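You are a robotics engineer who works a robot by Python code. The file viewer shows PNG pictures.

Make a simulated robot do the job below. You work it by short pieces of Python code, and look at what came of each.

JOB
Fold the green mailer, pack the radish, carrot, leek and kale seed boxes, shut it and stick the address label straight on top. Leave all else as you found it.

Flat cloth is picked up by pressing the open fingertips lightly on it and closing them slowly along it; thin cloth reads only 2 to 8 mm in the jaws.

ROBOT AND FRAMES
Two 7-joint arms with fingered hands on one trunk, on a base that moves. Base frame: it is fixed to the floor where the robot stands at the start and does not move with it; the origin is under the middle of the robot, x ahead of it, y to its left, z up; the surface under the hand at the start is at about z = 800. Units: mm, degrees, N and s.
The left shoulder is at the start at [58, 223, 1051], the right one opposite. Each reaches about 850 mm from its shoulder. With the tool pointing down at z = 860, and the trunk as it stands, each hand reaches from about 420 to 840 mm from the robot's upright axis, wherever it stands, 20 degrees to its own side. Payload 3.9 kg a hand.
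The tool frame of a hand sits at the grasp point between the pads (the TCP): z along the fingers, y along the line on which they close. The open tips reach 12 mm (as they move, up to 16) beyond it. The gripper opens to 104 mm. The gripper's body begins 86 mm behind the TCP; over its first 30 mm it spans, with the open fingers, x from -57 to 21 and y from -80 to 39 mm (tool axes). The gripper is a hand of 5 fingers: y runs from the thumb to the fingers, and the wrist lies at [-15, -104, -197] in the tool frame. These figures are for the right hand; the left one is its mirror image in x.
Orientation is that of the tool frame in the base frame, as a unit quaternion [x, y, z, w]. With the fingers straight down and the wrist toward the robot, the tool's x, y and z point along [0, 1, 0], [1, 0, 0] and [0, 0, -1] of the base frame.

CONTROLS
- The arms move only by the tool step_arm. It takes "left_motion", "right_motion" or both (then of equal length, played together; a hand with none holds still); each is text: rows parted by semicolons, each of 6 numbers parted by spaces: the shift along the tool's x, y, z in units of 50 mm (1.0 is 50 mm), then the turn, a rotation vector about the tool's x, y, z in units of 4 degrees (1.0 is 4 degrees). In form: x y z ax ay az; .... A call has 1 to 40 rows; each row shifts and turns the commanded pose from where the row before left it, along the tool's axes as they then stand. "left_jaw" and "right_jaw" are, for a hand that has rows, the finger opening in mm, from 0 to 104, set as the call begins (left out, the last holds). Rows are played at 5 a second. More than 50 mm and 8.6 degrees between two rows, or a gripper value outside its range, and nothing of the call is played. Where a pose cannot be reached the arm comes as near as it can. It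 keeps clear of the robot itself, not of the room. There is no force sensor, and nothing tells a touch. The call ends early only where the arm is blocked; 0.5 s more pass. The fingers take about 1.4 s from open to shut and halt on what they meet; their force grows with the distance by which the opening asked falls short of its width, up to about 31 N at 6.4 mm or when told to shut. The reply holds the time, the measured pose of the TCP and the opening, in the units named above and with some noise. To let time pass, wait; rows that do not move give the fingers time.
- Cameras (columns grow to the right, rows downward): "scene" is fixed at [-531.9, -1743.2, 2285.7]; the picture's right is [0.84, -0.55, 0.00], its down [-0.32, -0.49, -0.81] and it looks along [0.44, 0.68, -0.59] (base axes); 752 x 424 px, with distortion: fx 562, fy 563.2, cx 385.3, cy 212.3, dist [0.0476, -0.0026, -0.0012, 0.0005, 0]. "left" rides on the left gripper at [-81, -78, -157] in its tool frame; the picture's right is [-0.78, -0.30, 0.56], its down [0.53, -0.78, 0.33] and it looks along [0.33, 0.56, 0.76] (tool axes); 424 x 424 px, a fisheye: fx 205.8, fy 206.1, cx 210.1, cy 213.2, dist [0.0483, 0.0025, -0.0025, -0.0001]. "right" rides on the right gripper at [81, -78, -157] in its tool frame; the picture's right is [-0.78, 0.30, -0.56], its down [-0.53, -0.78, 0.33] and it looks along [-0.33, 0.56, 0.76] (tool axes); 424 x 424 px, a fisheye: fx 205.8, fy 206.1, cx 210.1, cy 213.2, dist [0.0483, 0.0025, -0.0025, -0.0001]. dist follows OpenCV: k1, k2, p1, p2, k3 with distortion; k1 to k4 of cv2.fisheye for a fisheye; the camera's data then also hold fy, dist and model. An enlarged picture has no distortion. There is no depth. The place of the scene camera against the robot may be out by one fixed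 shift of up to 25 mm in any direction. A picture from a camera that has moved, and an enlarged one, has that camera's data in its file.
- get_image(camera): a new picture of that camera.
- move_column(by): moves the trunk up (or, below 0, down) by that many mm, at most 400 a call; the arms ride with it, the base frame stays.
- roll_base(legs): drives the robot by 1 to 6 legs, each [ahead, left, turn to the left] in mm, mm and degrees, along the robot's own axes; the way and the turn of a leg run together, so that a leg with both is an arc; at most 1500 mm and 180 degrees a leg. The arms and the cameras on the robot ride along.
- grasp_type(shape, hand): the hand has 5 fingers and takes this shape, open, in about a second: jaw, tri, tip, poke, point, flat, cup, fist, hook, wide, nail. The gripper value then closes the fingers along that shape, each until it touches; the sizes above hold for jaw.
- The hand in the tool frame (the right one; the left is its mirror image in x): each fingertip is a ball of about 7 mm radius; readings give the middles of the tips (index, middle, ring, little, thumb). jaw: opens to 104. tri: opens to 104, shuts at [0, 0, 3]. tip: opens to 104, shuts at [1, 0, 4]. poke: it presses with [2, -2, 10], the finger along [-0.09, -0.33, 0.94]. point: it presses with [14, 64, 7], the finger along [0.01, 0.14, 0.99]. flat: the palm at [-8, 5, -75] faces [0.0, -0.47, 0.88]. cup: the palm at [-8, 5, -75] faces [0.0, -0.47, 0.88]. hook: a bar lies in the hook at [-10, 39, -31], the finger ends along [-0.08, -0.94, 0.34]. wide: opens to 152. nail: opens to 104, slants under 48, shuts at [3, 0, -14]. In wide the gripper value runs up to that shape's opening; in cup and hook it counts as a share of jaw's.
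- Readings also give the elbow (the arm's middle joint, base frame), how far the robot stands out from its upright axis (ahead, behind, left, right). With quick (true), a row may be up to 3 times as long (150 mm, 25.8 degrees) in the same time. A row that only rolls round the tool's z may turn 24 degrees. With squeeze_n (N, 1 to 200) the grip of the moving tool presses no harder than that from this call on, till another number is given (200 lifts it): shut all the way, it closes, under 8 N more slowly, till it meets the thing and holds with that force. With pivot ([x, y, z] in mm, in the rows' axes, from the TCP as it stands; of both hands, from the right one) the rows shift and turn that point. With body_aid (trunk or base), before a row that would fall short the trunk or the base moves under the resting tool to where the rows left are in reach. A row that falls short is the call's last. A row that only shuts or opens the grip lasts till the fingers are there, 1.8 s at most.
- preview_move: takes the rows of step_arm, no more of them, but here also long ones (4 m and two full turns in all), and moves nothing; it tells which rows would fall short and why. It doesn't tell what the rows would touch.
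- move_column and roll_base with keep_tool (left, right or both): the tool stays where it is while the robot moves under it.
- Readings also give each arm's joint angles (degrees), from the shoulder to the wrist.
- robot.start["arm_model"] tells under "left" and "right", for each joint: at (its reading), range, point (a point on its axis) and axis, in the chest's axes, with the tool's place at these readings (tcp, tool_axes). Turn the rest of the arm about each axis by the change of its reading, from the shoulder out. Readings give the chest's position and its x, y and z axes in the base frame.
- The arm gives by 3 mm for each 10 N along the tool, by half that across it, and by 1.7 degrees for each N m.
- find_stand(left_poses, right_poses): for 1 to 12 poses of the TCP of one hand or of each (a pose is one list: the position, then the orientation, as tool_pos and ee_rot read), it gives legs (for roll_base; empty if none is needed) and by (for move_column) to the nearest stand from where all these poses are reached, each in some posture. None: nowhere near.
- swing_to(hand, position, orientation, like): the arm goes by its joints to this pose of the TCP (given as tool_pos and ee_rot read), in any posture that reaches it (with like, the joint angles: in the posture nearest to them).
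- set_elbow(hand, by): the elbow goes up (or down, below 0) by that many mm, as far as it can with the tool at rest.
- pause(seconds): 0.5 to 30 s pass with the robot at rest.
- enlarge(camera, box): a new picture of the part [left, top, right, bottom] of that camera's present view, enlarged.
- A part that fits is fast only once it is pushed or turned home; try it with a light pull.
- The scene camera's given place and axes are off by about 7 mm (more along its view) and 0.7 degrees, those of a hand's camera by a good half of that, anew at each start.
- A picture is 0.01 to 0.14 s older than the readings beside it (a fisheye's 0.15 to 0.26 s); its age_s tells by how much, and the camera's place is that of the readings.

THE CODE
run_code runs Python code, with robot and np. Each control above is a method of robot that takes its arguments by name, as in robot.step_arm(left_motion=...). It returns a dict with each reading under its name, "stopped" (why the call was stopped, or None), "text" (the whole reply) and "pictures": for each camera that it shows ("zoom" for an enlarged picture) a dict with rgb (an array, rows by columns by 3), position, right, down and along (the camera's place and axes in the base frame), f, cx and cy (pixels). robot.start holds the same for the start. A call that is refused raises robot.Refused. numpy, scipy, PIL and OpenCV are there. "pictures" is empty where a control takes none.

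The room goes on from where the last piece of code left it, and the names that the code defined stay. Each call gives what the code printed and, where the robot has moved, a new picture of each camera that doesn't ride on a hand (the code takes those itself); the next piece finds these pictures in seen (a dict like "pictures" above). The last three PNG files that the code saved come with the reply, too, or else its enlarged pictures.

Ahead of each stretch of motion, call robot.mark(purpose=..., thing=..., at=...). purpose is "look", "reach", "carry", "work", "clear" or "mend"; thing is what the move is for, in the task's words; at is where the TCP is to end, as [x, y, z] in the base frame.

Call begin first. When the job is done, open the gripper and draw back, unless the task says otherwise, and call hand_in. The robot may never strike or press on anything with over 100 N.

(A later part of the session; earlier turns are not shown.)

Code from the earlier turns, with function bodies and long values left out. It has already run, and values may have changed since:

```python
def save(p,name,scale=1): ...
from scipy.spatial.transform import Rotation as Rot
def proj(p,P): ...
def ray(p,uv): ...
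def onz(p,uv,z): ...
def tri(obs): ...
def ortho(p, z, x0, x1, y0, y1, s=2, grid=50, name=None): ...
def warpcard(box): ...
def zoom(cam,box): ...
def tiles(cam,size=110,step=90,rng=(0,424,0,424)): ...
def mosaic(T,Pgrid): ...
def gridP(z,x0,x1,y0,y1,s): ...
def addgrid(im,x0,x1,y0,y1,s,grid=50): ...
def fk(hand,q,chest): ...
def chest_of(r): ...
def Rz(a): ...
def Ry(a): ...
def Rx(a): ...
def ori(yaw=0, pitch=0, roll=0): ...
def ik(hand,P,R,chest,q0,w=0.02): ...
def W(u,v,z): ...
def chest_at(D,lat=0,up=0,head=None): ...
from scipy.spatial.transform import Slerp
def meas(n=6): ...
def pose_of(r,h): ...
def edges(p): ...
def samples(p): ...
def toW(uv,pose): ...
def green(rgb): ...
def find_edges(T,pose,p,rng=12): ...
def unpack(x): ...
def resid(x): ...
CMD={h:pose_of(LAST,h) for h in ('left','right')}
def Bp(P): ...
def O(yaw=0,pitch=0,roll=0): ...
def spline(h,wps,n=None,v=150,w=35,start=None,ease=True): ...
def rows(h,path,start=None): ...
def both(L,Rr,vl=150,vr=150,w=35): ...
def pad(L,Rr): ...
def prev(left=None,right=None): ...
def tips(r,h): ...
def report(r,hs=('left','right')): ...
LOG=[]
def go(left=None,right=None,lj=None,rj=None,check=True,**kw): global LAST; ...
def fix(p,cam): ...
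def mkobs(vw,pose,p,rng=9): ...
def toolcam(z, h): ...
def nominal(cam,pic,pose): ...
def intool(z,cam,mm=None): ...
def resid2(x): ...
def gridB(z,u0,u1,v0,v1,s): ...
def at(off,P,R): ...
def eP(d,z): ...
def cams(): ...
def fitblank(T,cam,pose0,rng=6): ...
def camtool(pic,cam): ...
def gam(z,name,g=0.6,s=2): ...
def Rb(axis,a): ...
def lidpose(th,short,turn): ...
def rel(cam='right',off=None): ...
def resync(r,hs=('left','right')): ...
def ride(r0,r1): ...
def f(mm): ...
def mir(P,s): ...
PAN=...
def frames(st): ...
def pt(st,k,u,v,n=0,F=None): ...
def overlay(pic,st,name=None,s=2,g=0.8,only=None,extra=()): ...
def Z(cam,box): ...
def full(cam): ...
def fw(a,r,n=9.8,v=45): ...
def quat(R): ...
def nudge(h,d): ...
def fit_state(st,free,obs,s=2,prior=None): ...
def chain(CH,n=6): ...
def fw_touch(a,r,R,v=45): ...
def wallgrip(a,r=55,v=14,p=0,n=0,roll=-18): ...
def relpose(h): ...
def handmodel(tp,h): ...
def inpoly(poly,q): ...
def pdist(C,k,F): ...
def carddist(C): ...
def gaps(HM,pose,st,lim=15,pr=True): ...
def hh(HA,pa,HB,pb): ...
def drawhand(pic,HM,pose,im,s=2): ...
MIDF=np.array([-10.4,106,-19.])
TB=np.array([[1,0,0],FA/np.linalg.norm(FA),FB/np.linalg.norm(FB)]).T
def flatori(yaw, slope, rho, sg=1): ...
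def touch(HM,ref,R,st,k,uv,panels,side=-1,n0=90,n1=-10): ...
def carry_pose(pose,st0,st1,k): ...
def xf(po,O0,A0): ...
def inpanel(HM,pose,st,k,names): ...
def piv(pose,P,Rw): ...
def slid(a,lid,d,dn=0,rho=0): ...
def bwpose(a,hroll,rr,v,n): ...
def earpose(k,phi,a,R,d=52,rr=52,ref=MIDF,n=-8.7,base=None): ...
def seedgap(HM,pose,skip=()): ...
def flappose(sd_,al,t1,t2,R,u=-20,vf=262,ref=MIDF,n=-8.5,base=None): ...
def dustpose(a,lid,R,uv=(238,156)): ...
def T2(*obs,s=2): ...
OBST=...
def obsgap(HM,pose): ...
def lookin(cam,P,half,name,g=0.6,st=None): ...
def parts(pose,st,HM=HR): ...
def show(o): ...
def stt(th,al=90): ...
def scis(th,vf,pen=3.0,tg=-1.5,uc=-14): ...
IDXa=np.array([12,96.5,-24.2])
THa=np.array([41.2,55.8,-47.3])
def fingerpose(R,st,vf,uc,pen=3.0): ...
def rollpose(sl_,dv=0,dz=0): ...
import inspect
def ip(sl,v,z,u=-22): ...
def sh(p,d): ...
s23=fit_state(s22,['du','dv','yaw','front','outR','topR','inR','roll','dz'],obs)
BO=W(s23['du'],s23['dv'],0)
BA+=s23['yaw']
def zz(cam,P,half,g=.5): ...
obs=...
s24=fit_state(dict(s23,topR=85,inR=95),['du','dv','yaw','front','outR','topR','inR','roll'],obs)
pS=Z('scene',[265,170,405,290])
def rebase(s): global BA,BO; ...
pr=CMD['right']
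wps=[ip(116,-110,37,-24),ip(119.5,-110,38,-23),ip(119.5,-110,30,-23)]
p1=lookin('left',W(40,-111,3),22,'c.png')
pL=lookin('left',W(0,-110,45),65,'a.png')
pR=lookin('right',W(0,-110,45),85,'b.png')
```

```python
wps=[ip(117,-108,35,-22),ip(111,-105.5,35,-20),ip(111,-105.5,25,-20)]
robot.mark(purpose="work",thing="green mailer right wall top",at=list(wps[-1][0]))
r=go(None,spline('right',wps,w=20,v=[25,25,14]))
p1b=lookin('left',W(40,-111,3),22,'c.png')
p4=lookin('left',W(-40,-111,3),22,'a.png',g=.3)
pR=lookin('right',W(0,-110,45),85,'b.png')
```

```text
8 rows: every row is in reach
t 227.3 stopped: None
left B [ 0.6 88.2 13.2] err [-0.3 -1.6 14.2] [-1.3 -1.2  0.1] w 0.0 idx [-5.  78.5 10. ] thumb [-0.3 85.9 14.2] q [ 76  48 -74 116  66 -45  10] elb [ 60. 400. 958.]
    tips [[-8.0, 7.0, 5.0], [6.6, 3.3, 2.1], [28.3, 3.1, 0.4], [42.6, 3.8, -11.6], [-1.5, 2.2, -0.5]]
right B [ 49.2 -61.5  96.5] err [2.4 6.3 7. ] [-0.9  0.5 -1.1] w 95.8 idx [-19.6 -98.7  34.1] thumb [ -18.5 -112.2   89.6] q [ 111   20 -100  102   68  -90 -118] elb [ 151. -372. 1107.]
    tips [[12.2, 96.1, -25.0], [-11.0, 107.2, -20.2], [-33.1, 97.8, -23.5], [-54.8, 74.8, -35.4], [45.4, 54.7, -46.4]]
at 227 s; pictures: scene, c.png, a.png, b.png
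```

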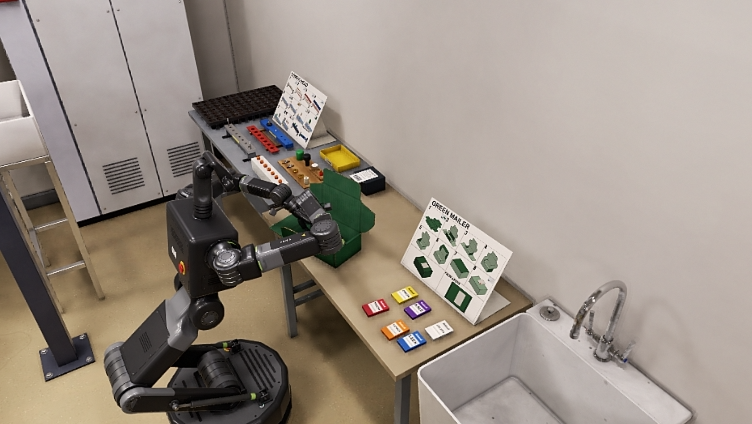

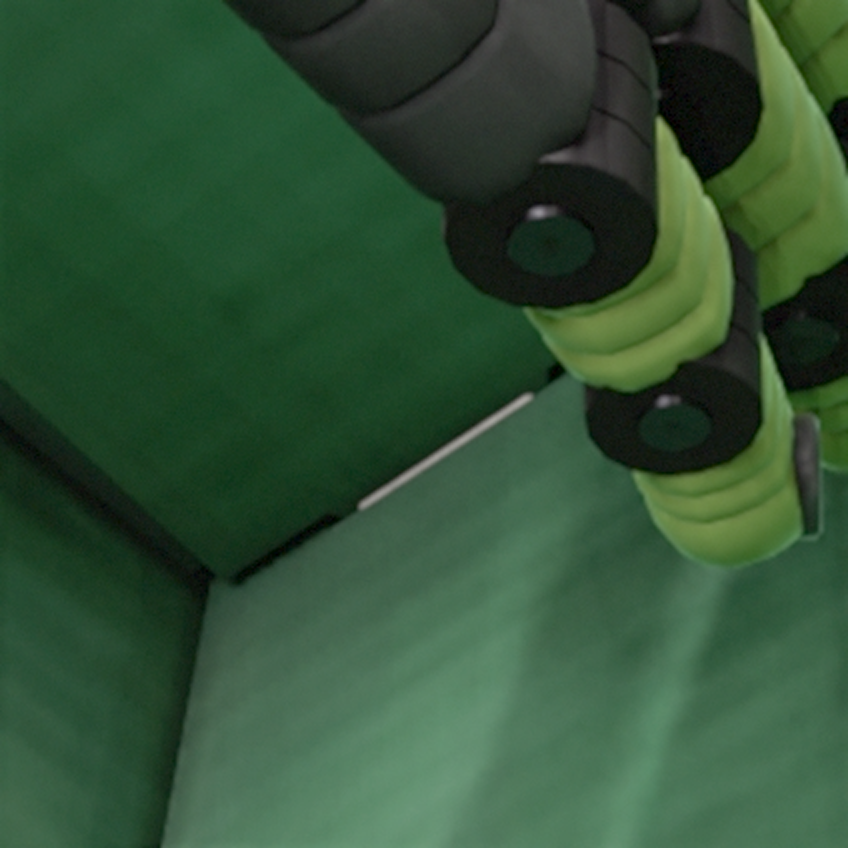

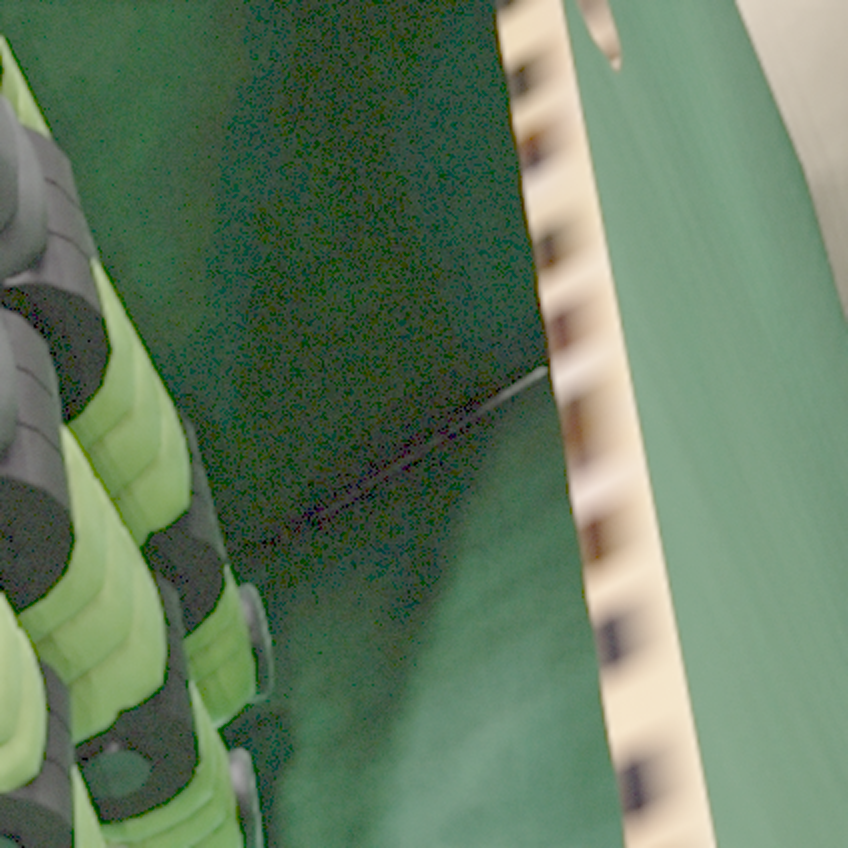

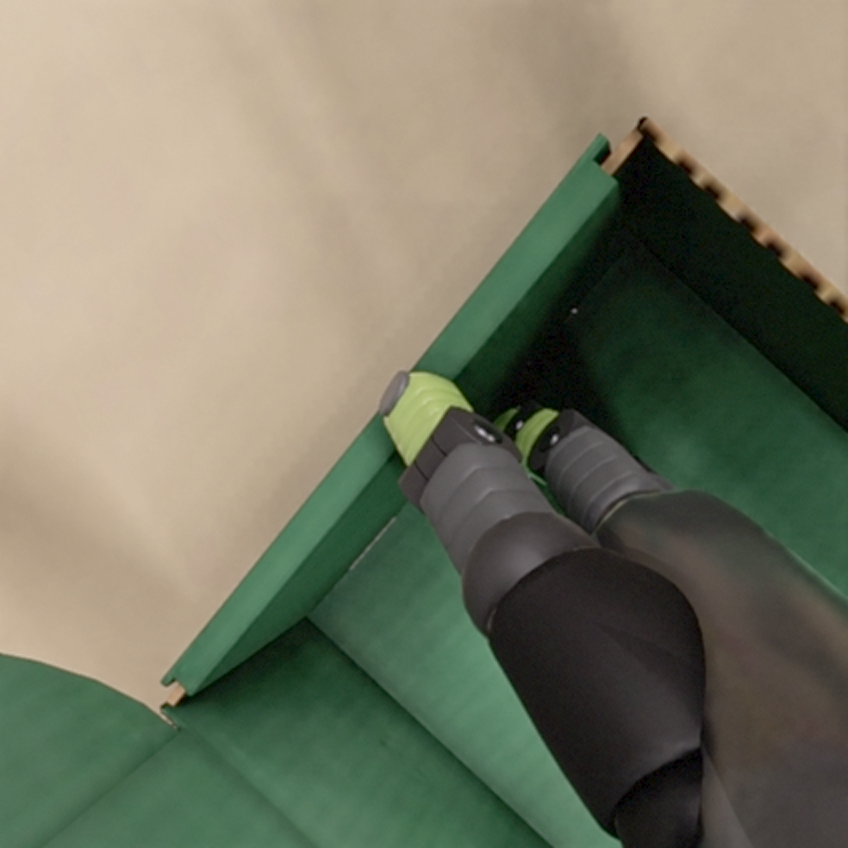

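```python
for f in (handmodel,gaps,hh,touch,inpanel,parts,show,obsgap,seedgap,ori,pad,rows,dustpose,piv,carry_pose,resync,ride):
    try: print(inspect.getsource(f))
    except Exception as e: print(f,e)
print(TB,OBST)
for k,v in PAN.items(): print(k,v)
def flatpar(R,sg=1):
    M=R@TB; f=M[:,1]; return np.degrees(np.arctan2(f[1],f[0])).round(0),np.degrees(-np.arcsin(f[2])).round(0),M[:,2].round(2)
for c,rr in LOG[-32:]:
    print(rr['clock'],rr['right_shape'],'R',c['right'][0].round(0),flatpar(c['right'][1]),np.round(rr['right_joint angles']).astype(int),'| L',rr['left_shape'],c['left'][0].round(0),rr['left_grip_width'],rr['robot x, y, heading'])
```

```text
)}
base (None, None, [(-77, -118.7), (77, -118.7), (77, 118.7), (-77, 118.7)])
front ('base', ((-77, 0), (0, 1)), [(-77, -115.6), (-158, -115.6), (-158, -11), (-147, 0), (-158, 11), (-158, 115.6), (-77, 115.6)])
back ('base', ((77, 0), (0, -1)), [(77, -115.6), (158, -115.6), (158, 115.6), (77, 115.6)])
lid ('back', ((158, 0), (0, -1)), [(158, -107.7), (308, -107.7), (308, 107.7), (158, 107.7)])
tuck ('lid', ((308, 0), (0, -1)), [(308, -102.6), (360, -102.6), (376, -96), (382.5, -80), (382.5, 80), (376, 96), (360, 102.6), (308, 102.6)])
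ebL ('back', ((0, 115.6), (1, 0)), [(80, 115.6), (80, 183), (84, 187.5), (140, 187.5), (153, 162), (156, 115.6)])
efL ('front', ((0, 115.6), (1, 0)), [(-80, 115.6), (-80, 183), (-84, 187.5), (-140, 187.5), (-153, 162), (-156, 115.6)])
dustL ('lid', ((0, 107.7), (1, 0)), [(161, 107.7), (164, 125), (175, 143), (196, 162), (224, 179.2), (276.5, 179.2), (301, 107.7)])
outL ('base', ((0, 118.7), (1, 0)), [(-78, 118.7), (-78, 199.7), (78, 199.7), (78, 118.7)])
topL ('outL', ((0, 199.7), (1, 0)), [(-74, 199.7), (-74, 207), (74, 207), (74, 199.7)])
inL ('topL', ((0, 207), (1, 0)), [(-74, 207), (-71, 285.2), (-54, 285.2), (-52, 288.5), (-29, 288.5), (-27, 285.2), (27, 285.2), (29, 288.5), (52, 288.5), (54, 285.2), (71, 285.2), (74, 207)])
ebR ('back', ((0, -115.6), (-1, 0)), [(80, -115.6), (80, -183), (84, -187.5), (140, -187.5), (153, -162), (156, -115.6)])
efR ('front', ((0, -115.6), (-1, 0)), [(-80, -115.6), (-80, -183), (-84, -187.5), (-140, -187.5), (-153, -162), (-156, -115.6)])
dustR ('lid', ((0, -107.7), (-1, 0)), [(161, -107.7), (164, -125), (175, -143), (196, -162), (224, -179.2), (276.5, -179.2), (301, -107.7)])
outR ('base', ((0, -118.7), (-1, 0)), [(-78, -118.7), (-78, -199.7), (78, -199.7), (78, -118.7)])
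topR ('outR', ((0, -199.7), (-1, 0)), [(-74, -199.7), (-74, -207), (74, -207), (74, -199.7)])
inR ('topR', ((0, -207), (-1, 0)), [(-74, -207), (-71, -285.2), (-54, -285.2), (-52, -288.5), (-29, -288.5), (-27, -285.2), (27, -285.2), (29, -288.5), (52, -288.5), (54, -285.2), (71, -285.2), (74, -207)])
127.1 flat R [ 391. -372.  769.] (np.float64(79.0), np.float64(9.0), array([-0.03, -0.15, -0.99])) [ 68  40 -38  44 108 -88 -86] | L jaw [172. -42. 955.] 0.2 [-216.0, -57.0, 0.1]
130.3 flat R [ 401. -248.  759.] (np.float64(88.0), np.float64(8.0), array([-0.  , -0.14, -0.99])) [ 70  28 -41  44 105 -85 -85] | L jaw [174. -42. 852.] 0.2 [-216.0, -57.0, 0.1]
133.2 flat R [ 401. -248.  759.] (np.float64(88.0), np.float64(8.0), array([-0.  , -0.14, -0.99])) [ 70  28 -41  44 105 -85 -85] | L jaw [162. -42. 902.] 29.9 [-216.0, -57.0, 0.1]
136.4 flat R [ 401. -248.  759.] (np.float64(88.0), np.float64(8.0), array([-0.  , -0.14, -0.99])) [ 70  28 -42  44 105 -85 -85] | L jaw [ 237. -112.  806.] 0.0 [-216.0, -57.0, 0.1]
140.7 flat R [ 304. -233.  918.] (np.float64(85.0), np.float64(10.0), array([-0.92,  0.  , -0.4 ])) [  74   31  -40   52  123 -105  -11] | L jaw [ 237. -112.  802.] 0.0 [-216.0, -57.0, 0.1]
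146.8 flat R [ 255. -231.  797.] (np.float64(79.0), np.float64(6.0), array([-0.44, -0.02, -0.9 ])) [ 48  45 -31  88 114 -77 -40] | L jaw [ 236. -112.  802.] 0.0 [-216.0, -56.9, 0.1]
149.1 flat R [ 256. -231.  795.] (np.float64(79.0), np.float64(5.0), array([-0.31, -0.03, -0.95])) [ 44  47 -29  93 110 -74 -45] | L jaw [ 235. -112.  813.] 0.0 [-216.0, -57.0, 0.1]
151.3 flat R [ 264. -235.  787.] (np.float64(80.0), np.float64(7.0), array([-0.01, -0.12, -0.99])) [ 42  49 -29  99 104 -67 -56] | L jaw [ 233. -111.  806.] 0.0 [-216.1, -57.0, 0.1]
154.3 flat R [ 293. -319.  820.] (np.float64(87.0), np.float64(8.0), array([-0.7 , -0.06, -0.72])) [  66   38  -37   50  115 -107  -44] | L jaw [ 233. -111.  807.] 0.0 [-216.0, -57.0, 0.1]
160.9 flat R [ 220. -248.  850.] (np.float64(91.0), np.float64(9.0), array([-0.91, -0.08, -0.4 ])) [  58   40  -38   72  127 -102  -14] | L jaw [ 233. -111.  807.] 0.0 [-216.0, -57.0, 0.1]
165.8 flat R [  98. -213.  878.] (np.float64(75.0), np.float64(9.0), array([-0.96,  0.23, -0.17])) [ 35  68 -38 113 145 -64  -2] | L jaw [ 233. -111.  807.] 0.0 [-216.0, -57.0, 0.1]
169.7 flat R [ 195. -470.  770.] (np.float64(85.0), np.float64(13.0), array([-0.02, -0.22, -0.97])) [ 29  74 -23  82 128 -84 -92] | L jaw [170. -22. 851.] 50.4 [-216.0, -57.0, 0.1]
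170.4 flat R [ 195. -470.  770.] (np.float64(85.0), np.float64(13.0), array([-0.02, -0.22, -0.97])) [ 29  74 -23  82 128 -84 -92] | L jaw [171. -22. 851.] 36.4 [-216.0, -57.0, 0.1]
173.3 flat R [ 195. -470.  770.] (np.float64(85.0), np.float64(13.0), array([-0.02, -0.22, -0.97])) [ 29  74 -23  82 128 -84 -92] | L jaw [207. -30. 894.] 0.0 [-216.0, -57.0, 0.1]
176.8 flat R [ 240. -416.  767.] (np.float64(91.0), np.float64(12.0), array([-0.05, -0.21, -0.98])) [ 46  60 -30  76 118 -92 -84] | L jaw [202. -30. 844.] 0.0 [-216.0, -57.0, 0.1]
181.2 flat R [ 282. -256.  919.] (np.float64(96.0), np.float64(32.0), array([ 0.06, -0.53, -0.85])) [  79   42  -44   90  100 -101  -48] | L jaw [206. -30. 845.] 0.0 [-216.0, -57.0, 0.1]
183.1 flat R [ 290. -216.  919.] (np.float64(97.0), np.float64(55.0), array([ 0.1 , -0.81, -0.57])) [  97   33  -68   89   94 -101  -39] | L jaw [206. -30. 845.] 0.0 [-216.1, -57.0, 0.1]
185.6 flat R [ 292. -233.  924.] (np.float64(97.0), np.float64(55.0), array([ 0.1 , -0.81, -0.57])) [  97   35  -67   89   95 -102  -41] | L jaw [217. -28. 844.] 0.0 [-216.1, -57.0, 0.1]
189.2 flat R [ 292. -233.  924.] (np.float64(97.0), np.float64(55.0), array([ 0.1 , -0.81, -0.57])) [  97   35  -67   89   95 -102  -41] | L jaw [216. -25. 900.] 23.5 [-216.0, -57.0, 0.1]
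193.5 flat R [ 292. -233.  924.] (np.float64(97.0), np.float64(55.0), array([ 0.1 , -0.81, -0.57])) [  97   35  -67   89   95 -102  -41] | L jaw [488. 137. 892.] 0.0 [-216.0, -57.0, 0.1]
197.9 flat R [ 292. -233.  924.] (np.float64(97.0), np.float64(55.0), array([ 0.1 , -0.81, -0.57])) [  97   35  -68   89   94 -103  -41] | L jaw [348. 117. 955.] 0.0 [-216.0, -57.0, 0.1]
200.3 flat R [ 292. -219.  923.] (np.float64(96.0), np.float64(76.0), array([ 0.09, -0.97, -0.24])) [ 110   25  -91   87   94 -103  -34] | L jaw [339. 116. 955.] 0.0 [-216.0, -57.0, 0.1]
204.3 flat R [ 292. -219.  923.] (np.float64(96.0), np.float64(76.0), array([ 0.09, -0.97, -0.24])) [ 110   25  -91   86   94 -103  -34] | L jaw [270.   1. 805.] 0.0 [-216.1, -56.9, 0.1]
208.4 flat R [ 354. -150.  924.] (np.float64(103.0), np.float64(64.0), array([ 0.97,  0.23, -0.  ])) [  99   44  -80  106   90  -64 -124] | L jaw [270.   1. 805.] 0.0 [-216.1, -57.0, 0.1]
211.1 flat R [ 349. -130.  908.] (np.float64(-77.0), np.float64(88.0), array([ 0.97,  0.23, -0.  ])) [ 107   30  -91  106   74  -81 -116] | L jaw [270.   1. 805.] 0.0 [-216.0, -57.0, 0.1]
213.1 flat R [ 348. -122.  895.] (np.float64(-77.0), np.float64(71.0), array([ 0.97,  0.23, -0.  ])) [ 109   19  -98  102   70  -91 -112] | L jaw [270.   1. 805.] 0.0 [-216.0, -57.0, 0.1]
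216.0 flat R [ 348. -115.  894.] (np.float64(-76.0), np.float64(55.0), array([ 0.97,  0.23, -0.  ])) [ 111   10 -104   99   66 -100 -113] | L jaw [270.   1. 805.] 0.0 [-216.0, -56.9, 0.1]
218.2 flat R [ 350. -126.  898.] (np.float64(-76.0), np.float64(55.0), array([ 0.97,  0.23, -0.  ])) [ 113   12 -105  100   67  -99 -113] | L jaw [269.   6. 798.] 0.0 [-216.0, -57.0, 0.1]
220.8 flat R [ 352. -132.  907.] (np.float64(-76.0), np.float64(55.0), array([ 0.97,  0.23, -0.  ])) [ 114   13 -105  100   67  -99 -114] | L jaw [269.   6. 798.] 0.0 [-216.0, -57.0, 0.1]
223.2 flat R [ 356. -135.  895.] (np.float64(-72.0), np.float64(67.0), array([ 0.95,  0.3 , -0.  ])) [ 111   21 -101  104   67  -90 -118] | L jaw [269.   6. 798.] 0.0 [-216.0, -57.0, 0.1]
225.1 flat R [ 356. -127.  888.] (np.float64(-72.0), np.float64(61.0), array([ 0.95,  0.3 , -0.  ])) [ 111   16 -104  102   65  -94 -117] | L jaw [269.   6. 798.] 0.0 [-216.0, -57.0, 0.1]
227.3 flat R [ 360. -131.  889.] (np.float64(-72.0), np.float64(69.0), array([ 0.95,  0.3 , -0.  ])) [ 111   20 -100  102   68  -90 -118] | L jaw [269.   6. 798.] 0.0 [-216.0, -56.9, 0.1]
at 227 s; pictures: none, as the robot has not moved
```

```python
FT=np.array([IDXa,MIDF,[-32.7,100.5,-25.5],[-54.8,74.8,-35.4],THa],float); MX=np.array([-1,1,1.])
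HRF=handmodel(FT,'right'); HLF=handmodel(FT*MX,'left'); MIDL=np.array(MIDF)*MX; IDXL=np.array(IDXa)*MX; THL=np.array(THa)*MX
def jawtips(w,h):
    a=np.array([[6,59,3],[-11,59,4],[-28,60,0],[-43,57,-19],[0,-60,2.]]); b=np.array([[6,7,4],[-11,7,4],[-27,8,0],[-42,10,-12],[0,-8,3.]])
    t=b+(a-b)*w/104; return t*(MX if h=='left' else 1)
def HJ(w,h): return handmodel(jawtips(w,h),h)
s25=dict(s24,back=85,lid=2,outR=89,topR=90,inR=91,front=84.5)
pS=Z('scene',[265,170,405,290]); overlay(pS,s25,'c.png',g=.7)
pr=CMD['right']; pl=CMD['left']
Rw=[sh(pr,[0,6,30]),at(MIDF,W(-15,-62,100),flatori(90,88,-80)),at(MIDF,W(-5,-25,130),flatori(85,52,-35)),(W(-55,-45,135),O(55,3)),(W(-86,15,125),O(9,5.5))]
RB=flatori(90,30,80,-1)
Lw=[sh(pl,[0,6,40]),(W(-5,170,95),Rz(0)@Slerp([0,1],Rot.from_matrix([pl[1],RB]))(0.35).as_matrix()),at(MIDL,W(75,228,62),RB)]
Rr=spline('right',Rw,w=38,v=[90,150,150,150,150]); Lr=spline('left',Lw,n=len(Rr),w=38,v=[90,150,150])
for i in range(0,len(Rr),2):
    print(i,hh(HRF,Rr[i],HJ(0,'left'),Lr[i]),obsgap(HLF,Lr[i])); gaps(HRF,Rr[i],s25,20); gaps(HJ(0,'left'),Lr[i],s25,20)
gaps(HLF,Lr[-1],s25,40)
prev(Lr,Rr)
```

```text
0 (75, 'palm', 'index1') (170, 'block', 'wristjoint')
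    base -3 ring3[-23, -64, 6], efR -5 thumb3[-150, -179, 0], outR -5 thumb3[-21, -197, 5], topR -7 thumb3[-21, -204, 2], inR -7 thumb3[-21, -209, 3], table -0 ring3
    base -9 thumb3[-3, 104, -1], outL -3 thumb2[-6, 112, 4], table -14 thumb3
2 (74, 'palm', 'index1') (172, 'block', 'wristjoint')
    base 9 ring3[-23, -61, 18], efR 6 index3[-108, -176, 14], outR 3 thumb3[-21, -209, 9], topR -0 thumb3[-21, -208, -9], inR -0 thumb3[-21, -198, -1], table 12 ring3
    base -9 thumb3[-1, 97, -1], outL 1 thumb2[-6, 112, 10], table -8 thumb3
4 (75, 'little1', 'index1') (175, 'block', 'wristjoint')
    efR 12 index3[-132, -178, 20], outR 16 index3[-20, -178, 24], topR 15 index2[-22, -230, 7], inR 9 index3[-20, -228, -17]
    base 0 thumb3[-1, 98, 10], outL 10 thumb3[-3, 105, 15], table 3 thumb3
6 (80, 'little3', 'index1') (179, 'block', 'wristjoint')
    
    base 15 thumb3[-1, 101, 25], table 18 thumb3
8 (83, 'little3', 'index1') (180, 'block', 'wristjoint')
    
    
10 (98, 'little3', 'index1') (174, 'block', 'wristjoint')
    
    dustL 17 palm[215, 127, 34]
12 (123, 'little3', 'index1') (165, 'block', 'wristjoint')
    
    dustL 10 palm[226, 149, 27]
14 (143, 'ring3', 'middle1') (154, 'block', 'wristjoint')
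    
    dustL 2 palm[230, 173, 20]
16 (158, 'ring3', 'middle1') (140, 'block', 'wristjoint')
    
    dustL 1 palm[227, 193, 12]
18 (165, 'middle3', 'middle1') (125, 'block', 'wristjoint')
    
    dustL 12 ring1[216, 196, 15]
20 (167, 'middle3', 'index1') (110, 'block', 'wristjoint')
    
    
22 (172, 'middle3', 'index1') (96, 'block', 'wristjoint')
    
    
24 (184, 'index3', 'index1') (79, 'block', 'wrist')
    
    
26 (197, 'index3', 'index1') (61, 'block', 'palm')
    
    
28 (214, 'index3', 'index1') (40, 'block', 'palm')
    
    
30 (225, 'thumb3', 'index2') (25, 'block', 'palm')
    
    
32 (228, 'thumb3', 'index2') (18, 'block', 'palm')
    
    
    ebL 32 middle3[137, 228, 2], inL 33 little3[82, 280, 40], table 34 little3
34 rows: every row is in reach
at 227 s; pictures: scene, c.png
```

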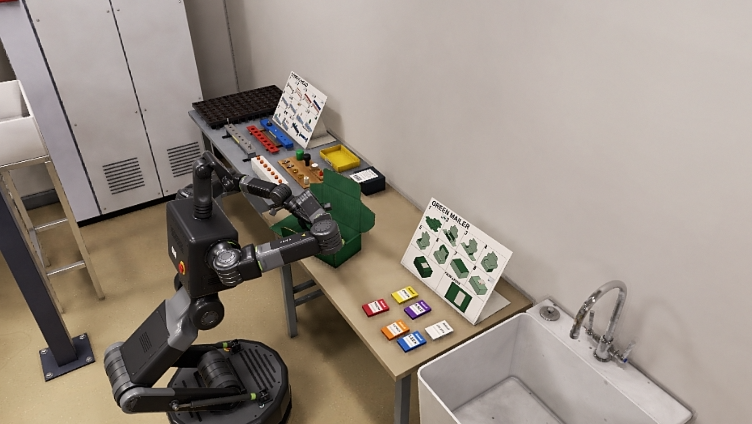

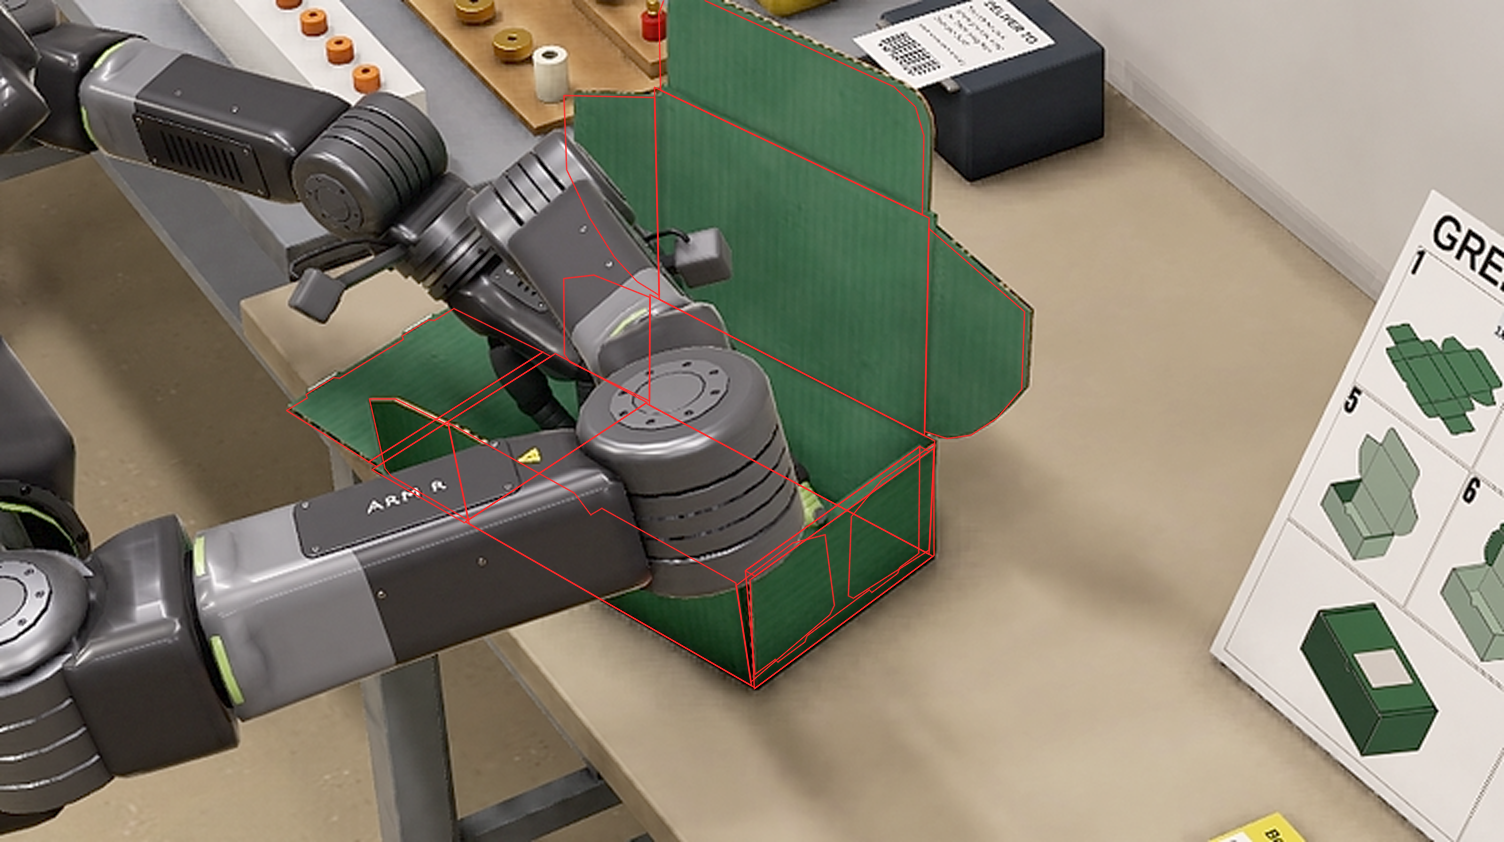

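```python
s25['lid']=-1
RB=flatori(80,35,70,-1)
Lw=[sh(pl,[0,6,45]),at(MIDL,W(5,170,105),RB)]
Rr=spline('right',Rw,w=38,v=[90,150,150,150,150]); Lr=spline('left',Lw,n=24,w=38,v=[90,150]); Lr,Rr=pad(Lr,Rr)
for i in range(0,len(Rr),4):
    print(i,hh(HRF,Rr[i],HJ(0,'left'),Lr[i]),obsgap(HLF,Lr[i])); gaps(HJ(0,'left'),Lr[i],s25,20)
gaps(HLF,Lr[-1],s25,40); print(hh(HRF,Rr[-1],HLF,Lr[-1]))
robot.mark(purpose="reach",thing="green mailer front wall",at=list(Rr[-1][0]))
r=go(Lr,Rr)
r=robot.grasp_type(shape='jaw',hand='right'); r=robot.grasp_type(shape='flat',hand='left'); report(r)
pS=Z('scene',[265,170,405,290]); overlay(pS,s25,'c.png',g=.7)
pL=lookin('left',W(0,-110,45),50,'a.png')
pR=lookin('right',W(-40,0,45),110,'b.png',st=s25)
```

```text
0 (75, 'palm', 'index1') (170, 'block', 'wristjoint')
    base -10 thumb3[-3, 104, -1], outL -2 thumb2[-6, 112, 5], table -13 thumb3
4 (75, 'little1', 'index1') (180, 'block', 'wristjoint')
    base 16 thumb3[-1, 100, 26], table 19 thumb3
8 (88, 'little3', 'index1') (183, 'block', 'wristjoint')
    dustL 19 palm[214, 119, 37]
12 (119, 'little3', 'index1') (175, 'block', 'wristjoint')
    dustL 13 palm[226, 151, 30]
16 (154, 'ring3', 'middle1') (159, 'block', 'wristjoint')
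    
20 (178, 'middle3', 'middle1') (138, 'block', 'wristjoint')
    
24 (168, 'index3', 'index1') (133, 'block', 'wristjoint')
    
28 (154, 'thumb3', 'index1') (133, 'block', 'wristjoint')
    
32 (143, 'thumb3', 'index1') (133, 'block', 'wristjoint')
    
    
(104, 'thumb3', 'index3')
34 rows: every row is in reach
t 235.3 stopped: None
left B [-73.2 234.1 144.3] err [ 0.3 -0.   1.5] [ 0.2 -0.2  0.3] w 0.0 idx [-75.7 223.  145.2] thumb [-71.9 231.8 144.9] q [ 80  72 -62 114 128 -70  33] elb [ -46.  473. 1020.]
    tips [[-7.8, 6.2, 5.4], [7.7, 0.8, 3.4], [28.3, 3.1, 0.4], [42.6, 3.8, -11.6], [-1.5, 2.2, -0.5]]
right B [-83.   16.4 125.8] err [3.  1.4 0.8] [ 0.3 -0.3 -0.7] w 95.8 idx [  7.3  41.9 160.5] thumb [-37.3  64.4 178.1] q [110  38 -87 132  62 -77  73] elb [ 111. -459. 1100.]
    tips [[12.2, 96.1, -25.0], [-11.0, 107.2, -20.2], [-33.1, 97.8, -23.5], [-54.8, 74.8, -35.4], [40.9, 57.2, -46.6]]
t 237.1 stopped: None
left B [-73.1 234.  144.2] err [ 0.4 -0.   1.4] [ 0.  -0.1  0.4] w 96.1 idx [ -8.5 167.9 129.9] thumb [-16.  186.2 179.3] q [ 80  72 -62 114 128 -70  33] elb [ -42.  472. 1017.]
    tips [[-12.6, 90.7, -18.9], [11.1, 104.6, -16.3], [32.4, 91.8, -16.9], [56.8, 68.3, -28.9], [-41.6, 54.8, -45.3]]
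right B [-81.4  15.6 126.7] err [4.6 0.6 1.7] [ 0.3 -0.3 -0.4] w 101.7 idx [-25.2  30.3 129.9] thumb [-139.5    7.2  118.8] q [110  37 -87 132  62 -77  73] elb [ 106. -460. 1100.]
    tips [[6.1, 57.8, 2.7], [-11.3, 58.9, 3.5], [-26.6, 59.8, -0.7], [-43.3, 57.0, -20.1], [0.3, -59.2, 1.9]]
at 237 s; pictures: scene, c.png, a.png, b.png
```

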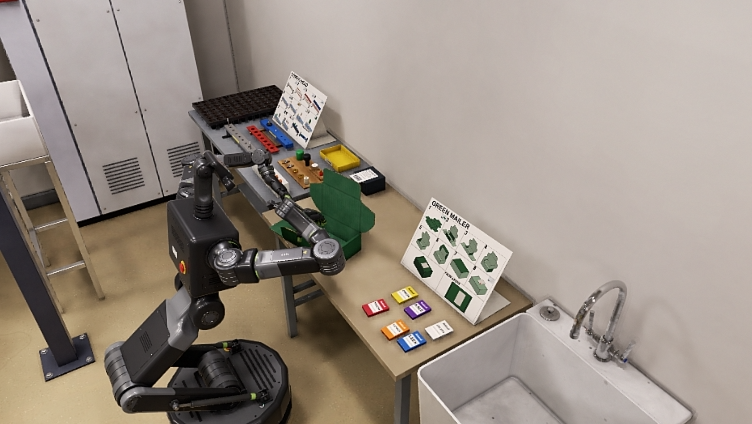

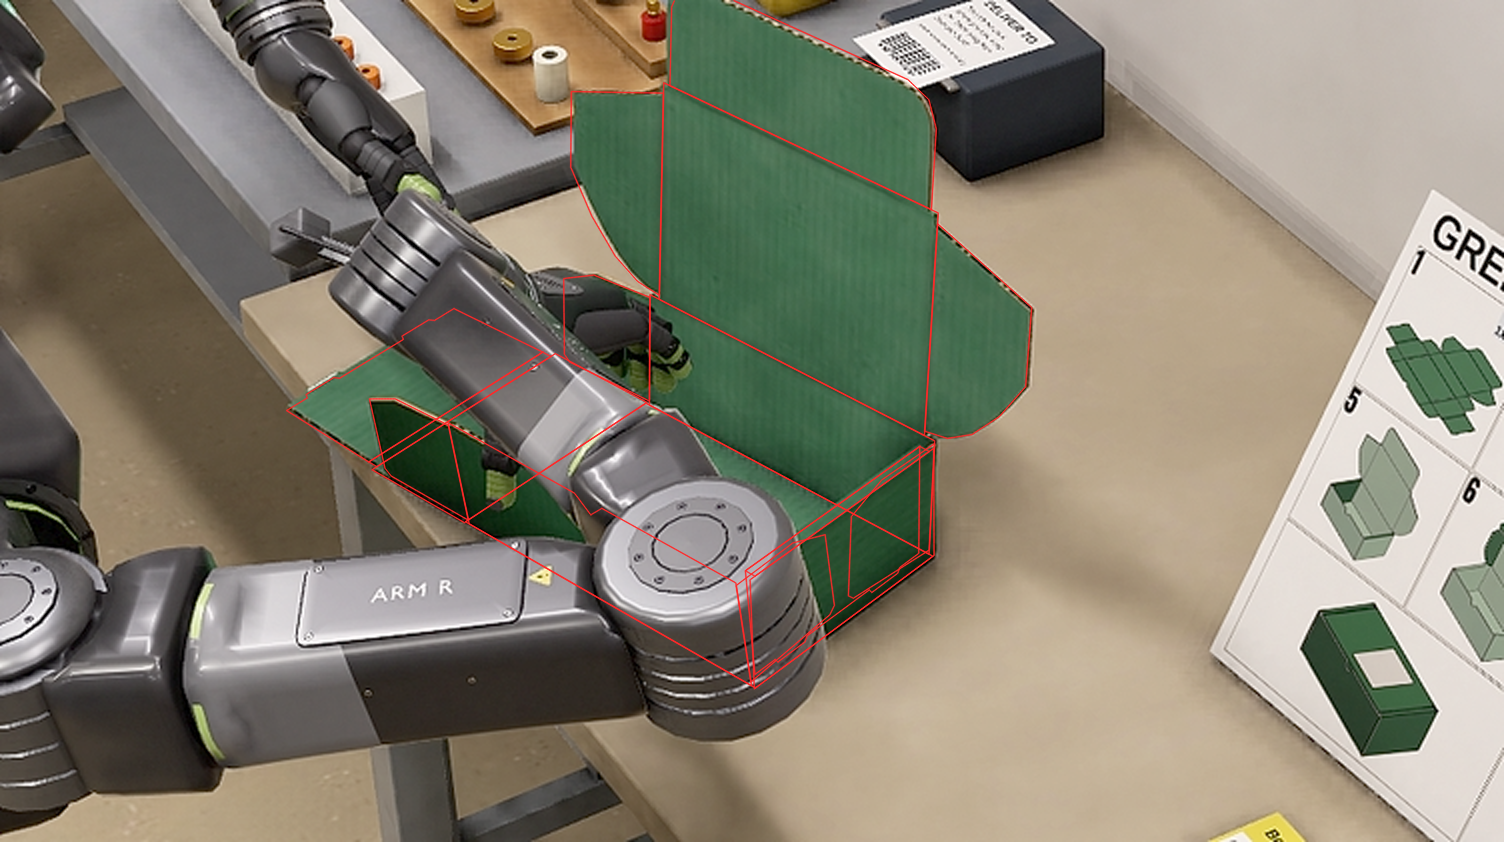

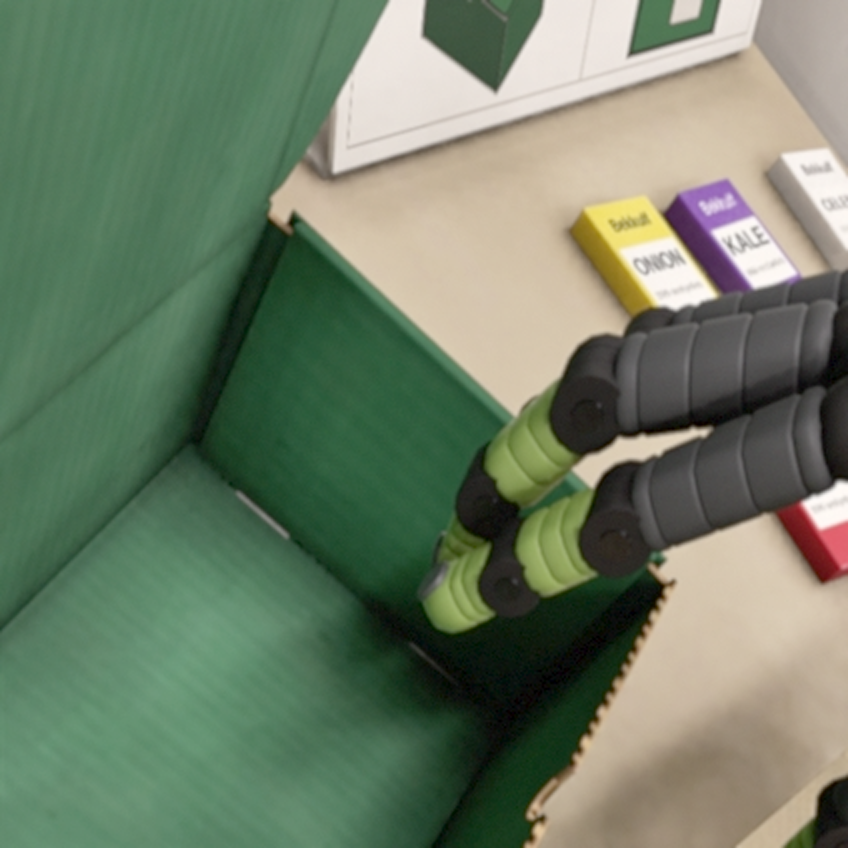

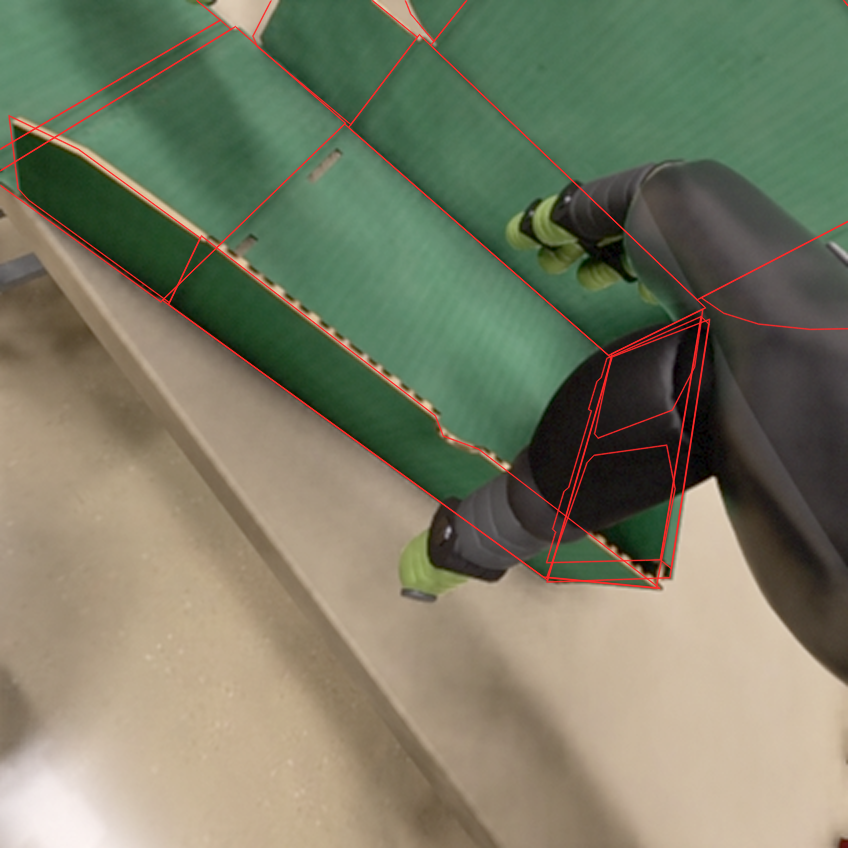

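```python
FL=np.array(r['left_fingertips']); HLF=handmodel(FL,'left'); MIDL=FL[1]; IDXL=FL[0]; THL=FL[4]
pin=(W(-85,15,51),O(9,5.5))
robot.mark(purpose="reach",thing="green mailer front wall",at=list(pin[0]))
Rr=spline('right',[pin],v=75); Rr+= [Rr[-1]]*4
r=go(None,Rr,rj=0,squeeze_n=28)
pR=lookin('right',W(-40,40,45),110,'b.png',st=s25)
```

```text
10 rows: every row is in reach
t 239.6 stopped: None
left B [-73.2 234.1 144.2] err [ 0.3 -0.   1.4] [ 0.2 -0.2  0.4] w 0.1 idx [ -1.9 164.8 129.2] thumb [-14.8 185.1 179.8] q [ 80  72 -62 114 128 -70  33] elb [ -45.  472. 1018.]
    tips [[-12.3, 97.2, -22.6], [10.3, 106.5, -18.4], [32.3, 97.5, -23.5], [54.7, 74.7, -37.0], [-42.2, 56.1, -46.3]]
right B [-80.9  17.7  52.1] err [4.1 2.7 1.1] [ 0.3 -0.3 -0.4] w 31.8 idx [-65.5  26.   49.6] thumb [-108.    13.1   45.7] q [101  37 -94 132  47 -74  77] elb [ 114. -460. 1055.]
    tips [[5.9, 16.2, 4.2], [-10.8, 20.5, 5.0], [-27.0, 21.1, 0.0], [-43.9, 25.5, -12.3], [-0.5, -28.0, 3.6]]
at 240 s; pictures: scene, b.png
```

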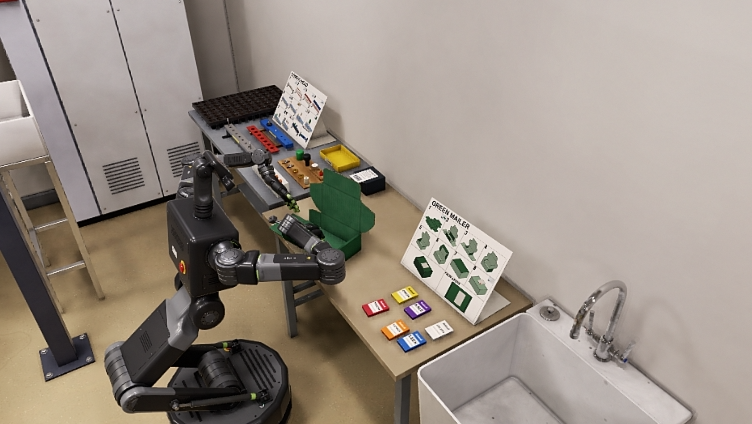

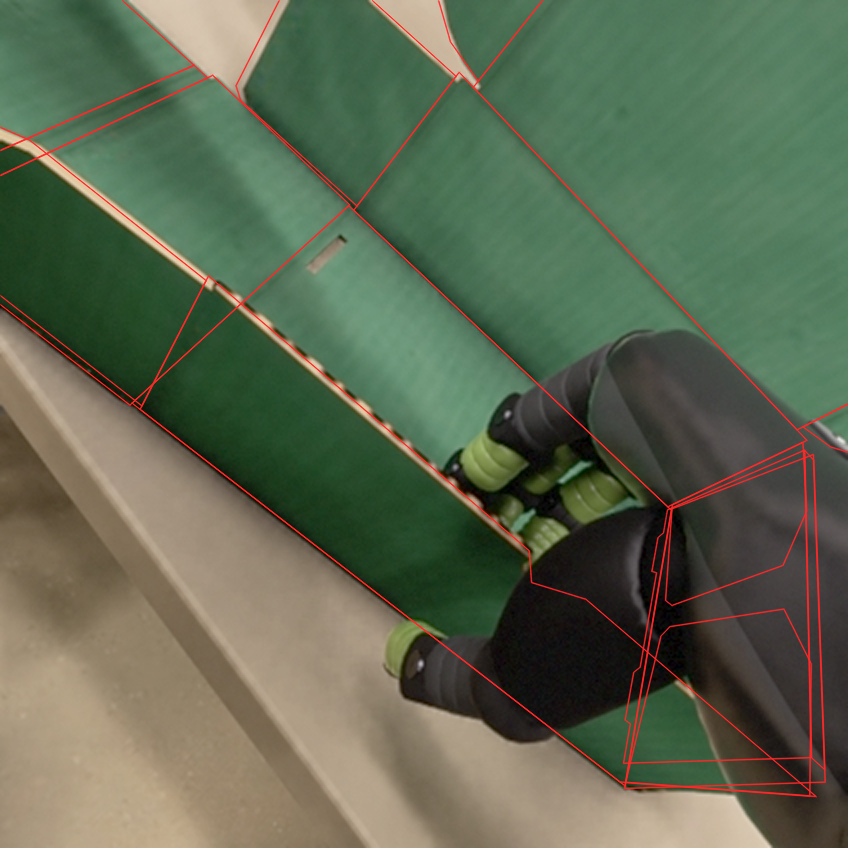

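```python
r=robot.pause(seconds=0.6); report(r)
pR=lookin('right',W(-40,40,45),110,'b.png',st=s25)
```

```text
t 241.1 stopped: None
left B [-73.1 234.1 144.2] err [0.5 0.1 1.4] [-0.  -0.1  0.4] w 0.1 idx [ -1.8 164.8 129.1] thumb [-14.  186.8 179.1] q [ 80  72 -62 114 128 -70  33] elb [ -45.  472. 1018.]
    tips [[-12.3, 97.2, -22.6], [10.3, 106.5, -18.4], [32.3, 97.5, -23.5], [54.7, 74.7, -37.0], [-40.7, 55.6, -46.9]]
right B [-80.8  17.7  52. ] err [4.2 2.7 1. ] [ 0.2 -0.2 -0.4] w 0.0 idx [-74.5  22.3  48. ] thumb [-87.3  16.5  48.3] q [101  37 -94 132  47 -74  77] elb [ 114. -460. 1055.]
    tips [[3.6, 6.5, 4.7], [-11.0, 4.1, 3.7], [-27.3, 2.2, 1.2], [-43.2, 2.8, -11.3], [-0.2, -6.9, 3.0]]
at 241 s; pictures: scene, b.png
```

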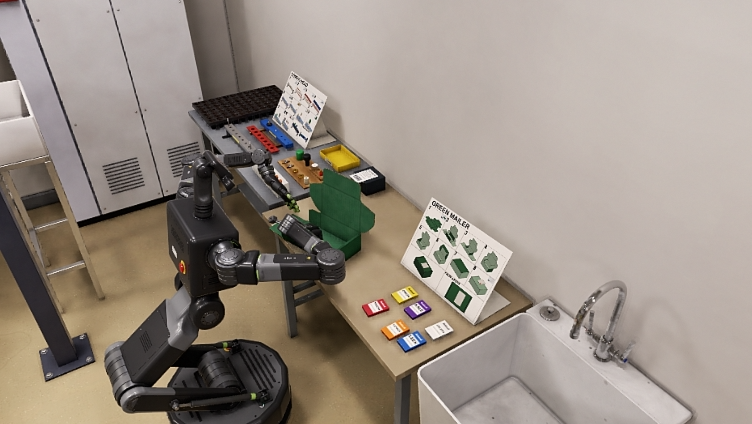

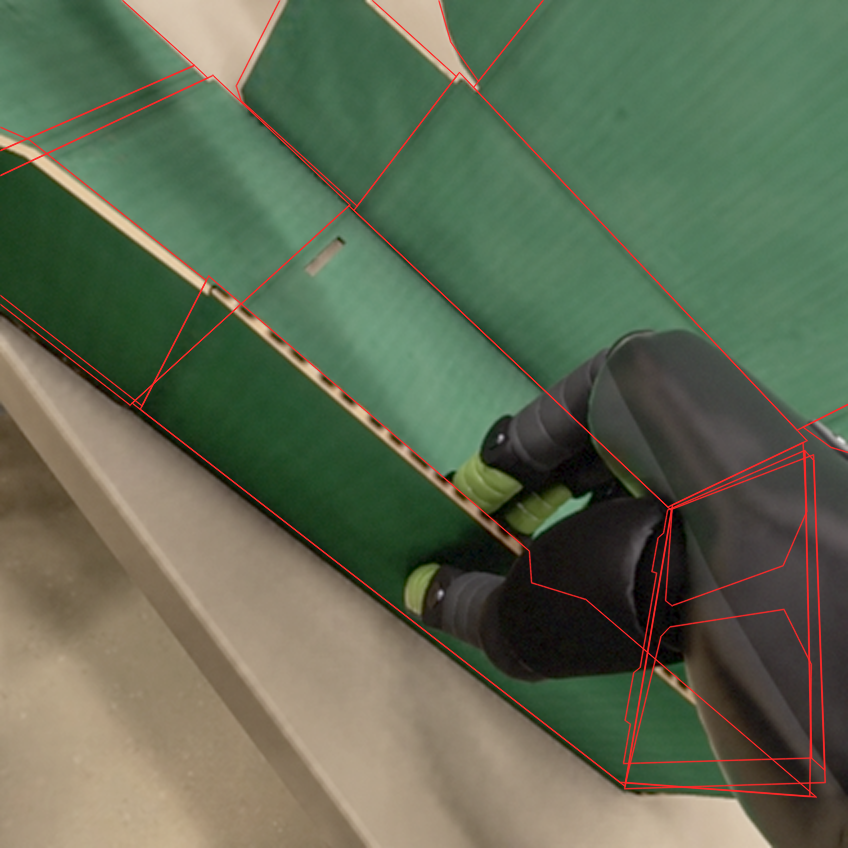

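```python
r0=r
robot.mark(purpose="carry",thing="green mailer",at=list(np.array(r['right_tool_pos'])+[0,-150,0]))
r=robot.roll_base(legs=[[0,-150,0]]); print(r['stopped'],r['robot x, y, heading'],r['right_tool_pos'],r0['right_tool_pos'],r['left_tool_pos'],r0['left_tool_pos'])
```

```text
None [-214.8, -203.2, -0.1] [212.6, -237.9, 849.8] [212.6, -87.9, 851.4] [155.2, -28.1, 942.6] [154.6, 120.8, 943.6]
at 243 s; pictures: scene
```

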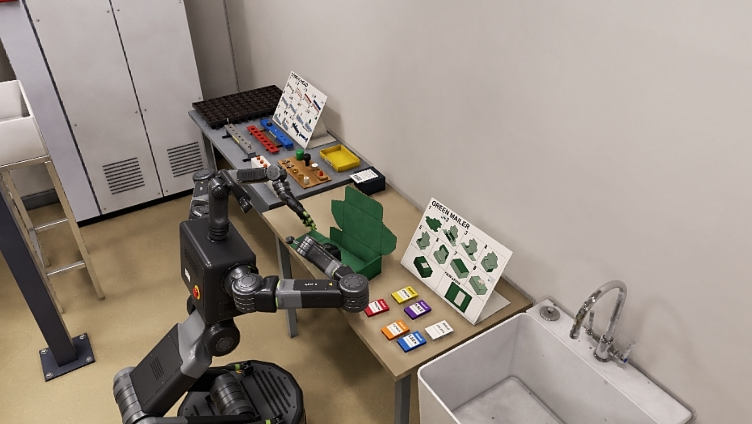

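```python
ride(r0,r); BO=BO+np.array(r['right_tool_pos'])*[1,1,0]-np.array(r0['right_tool_pos'])*[1,1,0]; BA-=0.2; report(r)
pR=lookin('right',W(-40,40,45),110,'b.png',st=s25)
BO0,BA0=BO.copy(),BA; dA=-8-BA; BO1=np.array([303,-215,799.4])
pr=CMD['right']
def boxmove(p,t):  # carry pose p with the box from the old frame to the new
    Q=Rz(dA*t); return (BO0+(BO1-BO0)*t+Q@(p[0]-BO0),Q@p[1])
BO,BA=BO1,-8.
def earL(k,phi,R,d=52,rr=42,st=None):
    st=dict(st or s25); st[k]=phi; su=1 if k[1]=='b' else -1
    return st,touch(HLF,MIDL,R,st,k,(su*(77+rr),115.6+d),[k],side=-1,n0=60)
RB=flatori(82,24,72,-1)
for phi in (0,25,50,75,100,120,135,150):
    st,p=earL('ebL',phi,RB); print(phi,Bp(p[0]+RB@MIDL).round(),hh(HJ(0,'right'),boxmove(pr,1),HLF,p),obsgap(HLF,p)); gaps(HLF,p,st,14)
```

```text
t 242.9 stopped: None
left B [-73.  234.7 143.2] err [-1.1 -0.9  0.4] [ 0.1 -0.1  0.7] w 0.1 idx [ -1.3 165.8 128.2] thumb [-13.4 187.8 177. ] q [ 80  72 -62 114 128 -70  32] elb [ -43.  325. 1022.]
    tips [[-12.3, 97.2, -22.6], [10.3, 106.5, -18.4], [32.3, 97.5, -23.5], [54.7, 74.7, -37.0], [-39.7, 56.1, -46.6]]
right B [-80.9  17.4  50.4] err [ 2.4  0.8 -0.6] [ 0.4 -0.3 -0.4] w 0.0 idx [-75.7  24.5  47.8] thumb [-87.3  17.6  47.4] q [100  37 -94 132  47 -74  77] elb [ 115. -609. 1057.]
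    tips [[6.3, 5.9, 3.3], [-11.1, 2.8, 4.1], [-28.1, -0.1, 0.4], [-42.5, 2.3, -11.7], [1.2, -6.6, 2.3]]
0 [103. 168.  42.] (194, 'index1', 'index3') (86, 'dispenser', 'wristjoint')
    ebL -0 index3[143, 170, -9], table 8 little3
25 [ 77. 171.  44.] (178, 'index1', 'index3') (109, 'dispenser', 'wristjoint')
    ebL -0 index3[143, 175, -8], inL 8 little3[78, 225, 16], table 10 little3
50 [ 51. 161.  46.] (154, 'index1', 'index3') (134, 'dispenser', 'wristjoint')
    ebL -0 index3[143, 180, -8], topL 11 little3[52, 215, 18], inL 10 little3[52, 215, 18], table 12 little3
75 [ 33. 139.  48.] (125, 'index1', 'index3') (153, 'dispenser', 'wristjoint')
    ebL -0 index3[143, 182, -8], outL 11 little3[34, 192, 20], topL 13 little3[34, 192, 20]
100 [ 28. 115.  48.] (104, 'index1', 'index3') (161, 'dispenser', 'wristjoint')
    ebL -0 middle3[119, 168, -9], outL 12 little3[29, 169, 20]
120 [32. 97. 48.] (94, 'index1', 'index3') (162, 'dispenser', 'wristjoint')
    ebL -0 middle3[119, 168, -9], outL 12 little3[33, 151, 20]
135 [38. 85. 47.] (90, 'middle1', 'index3') (159, 'dispenser', 'wristjoint')
    ebL -0 middle3[119, 168, -8], outL 11 little3[39, 139, 20], table 14 little3
150 [47. 75. 47.] (90, 'middle1', 'index3') (154, 'dispenser', 'wristjoint')
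    base 13 little3[48, 129, 19], ebL -0 middle3[119, 168, -9], outL 10 little3[48, 129, 19], table 13 little3
at 243 s; pictures: b.png
```

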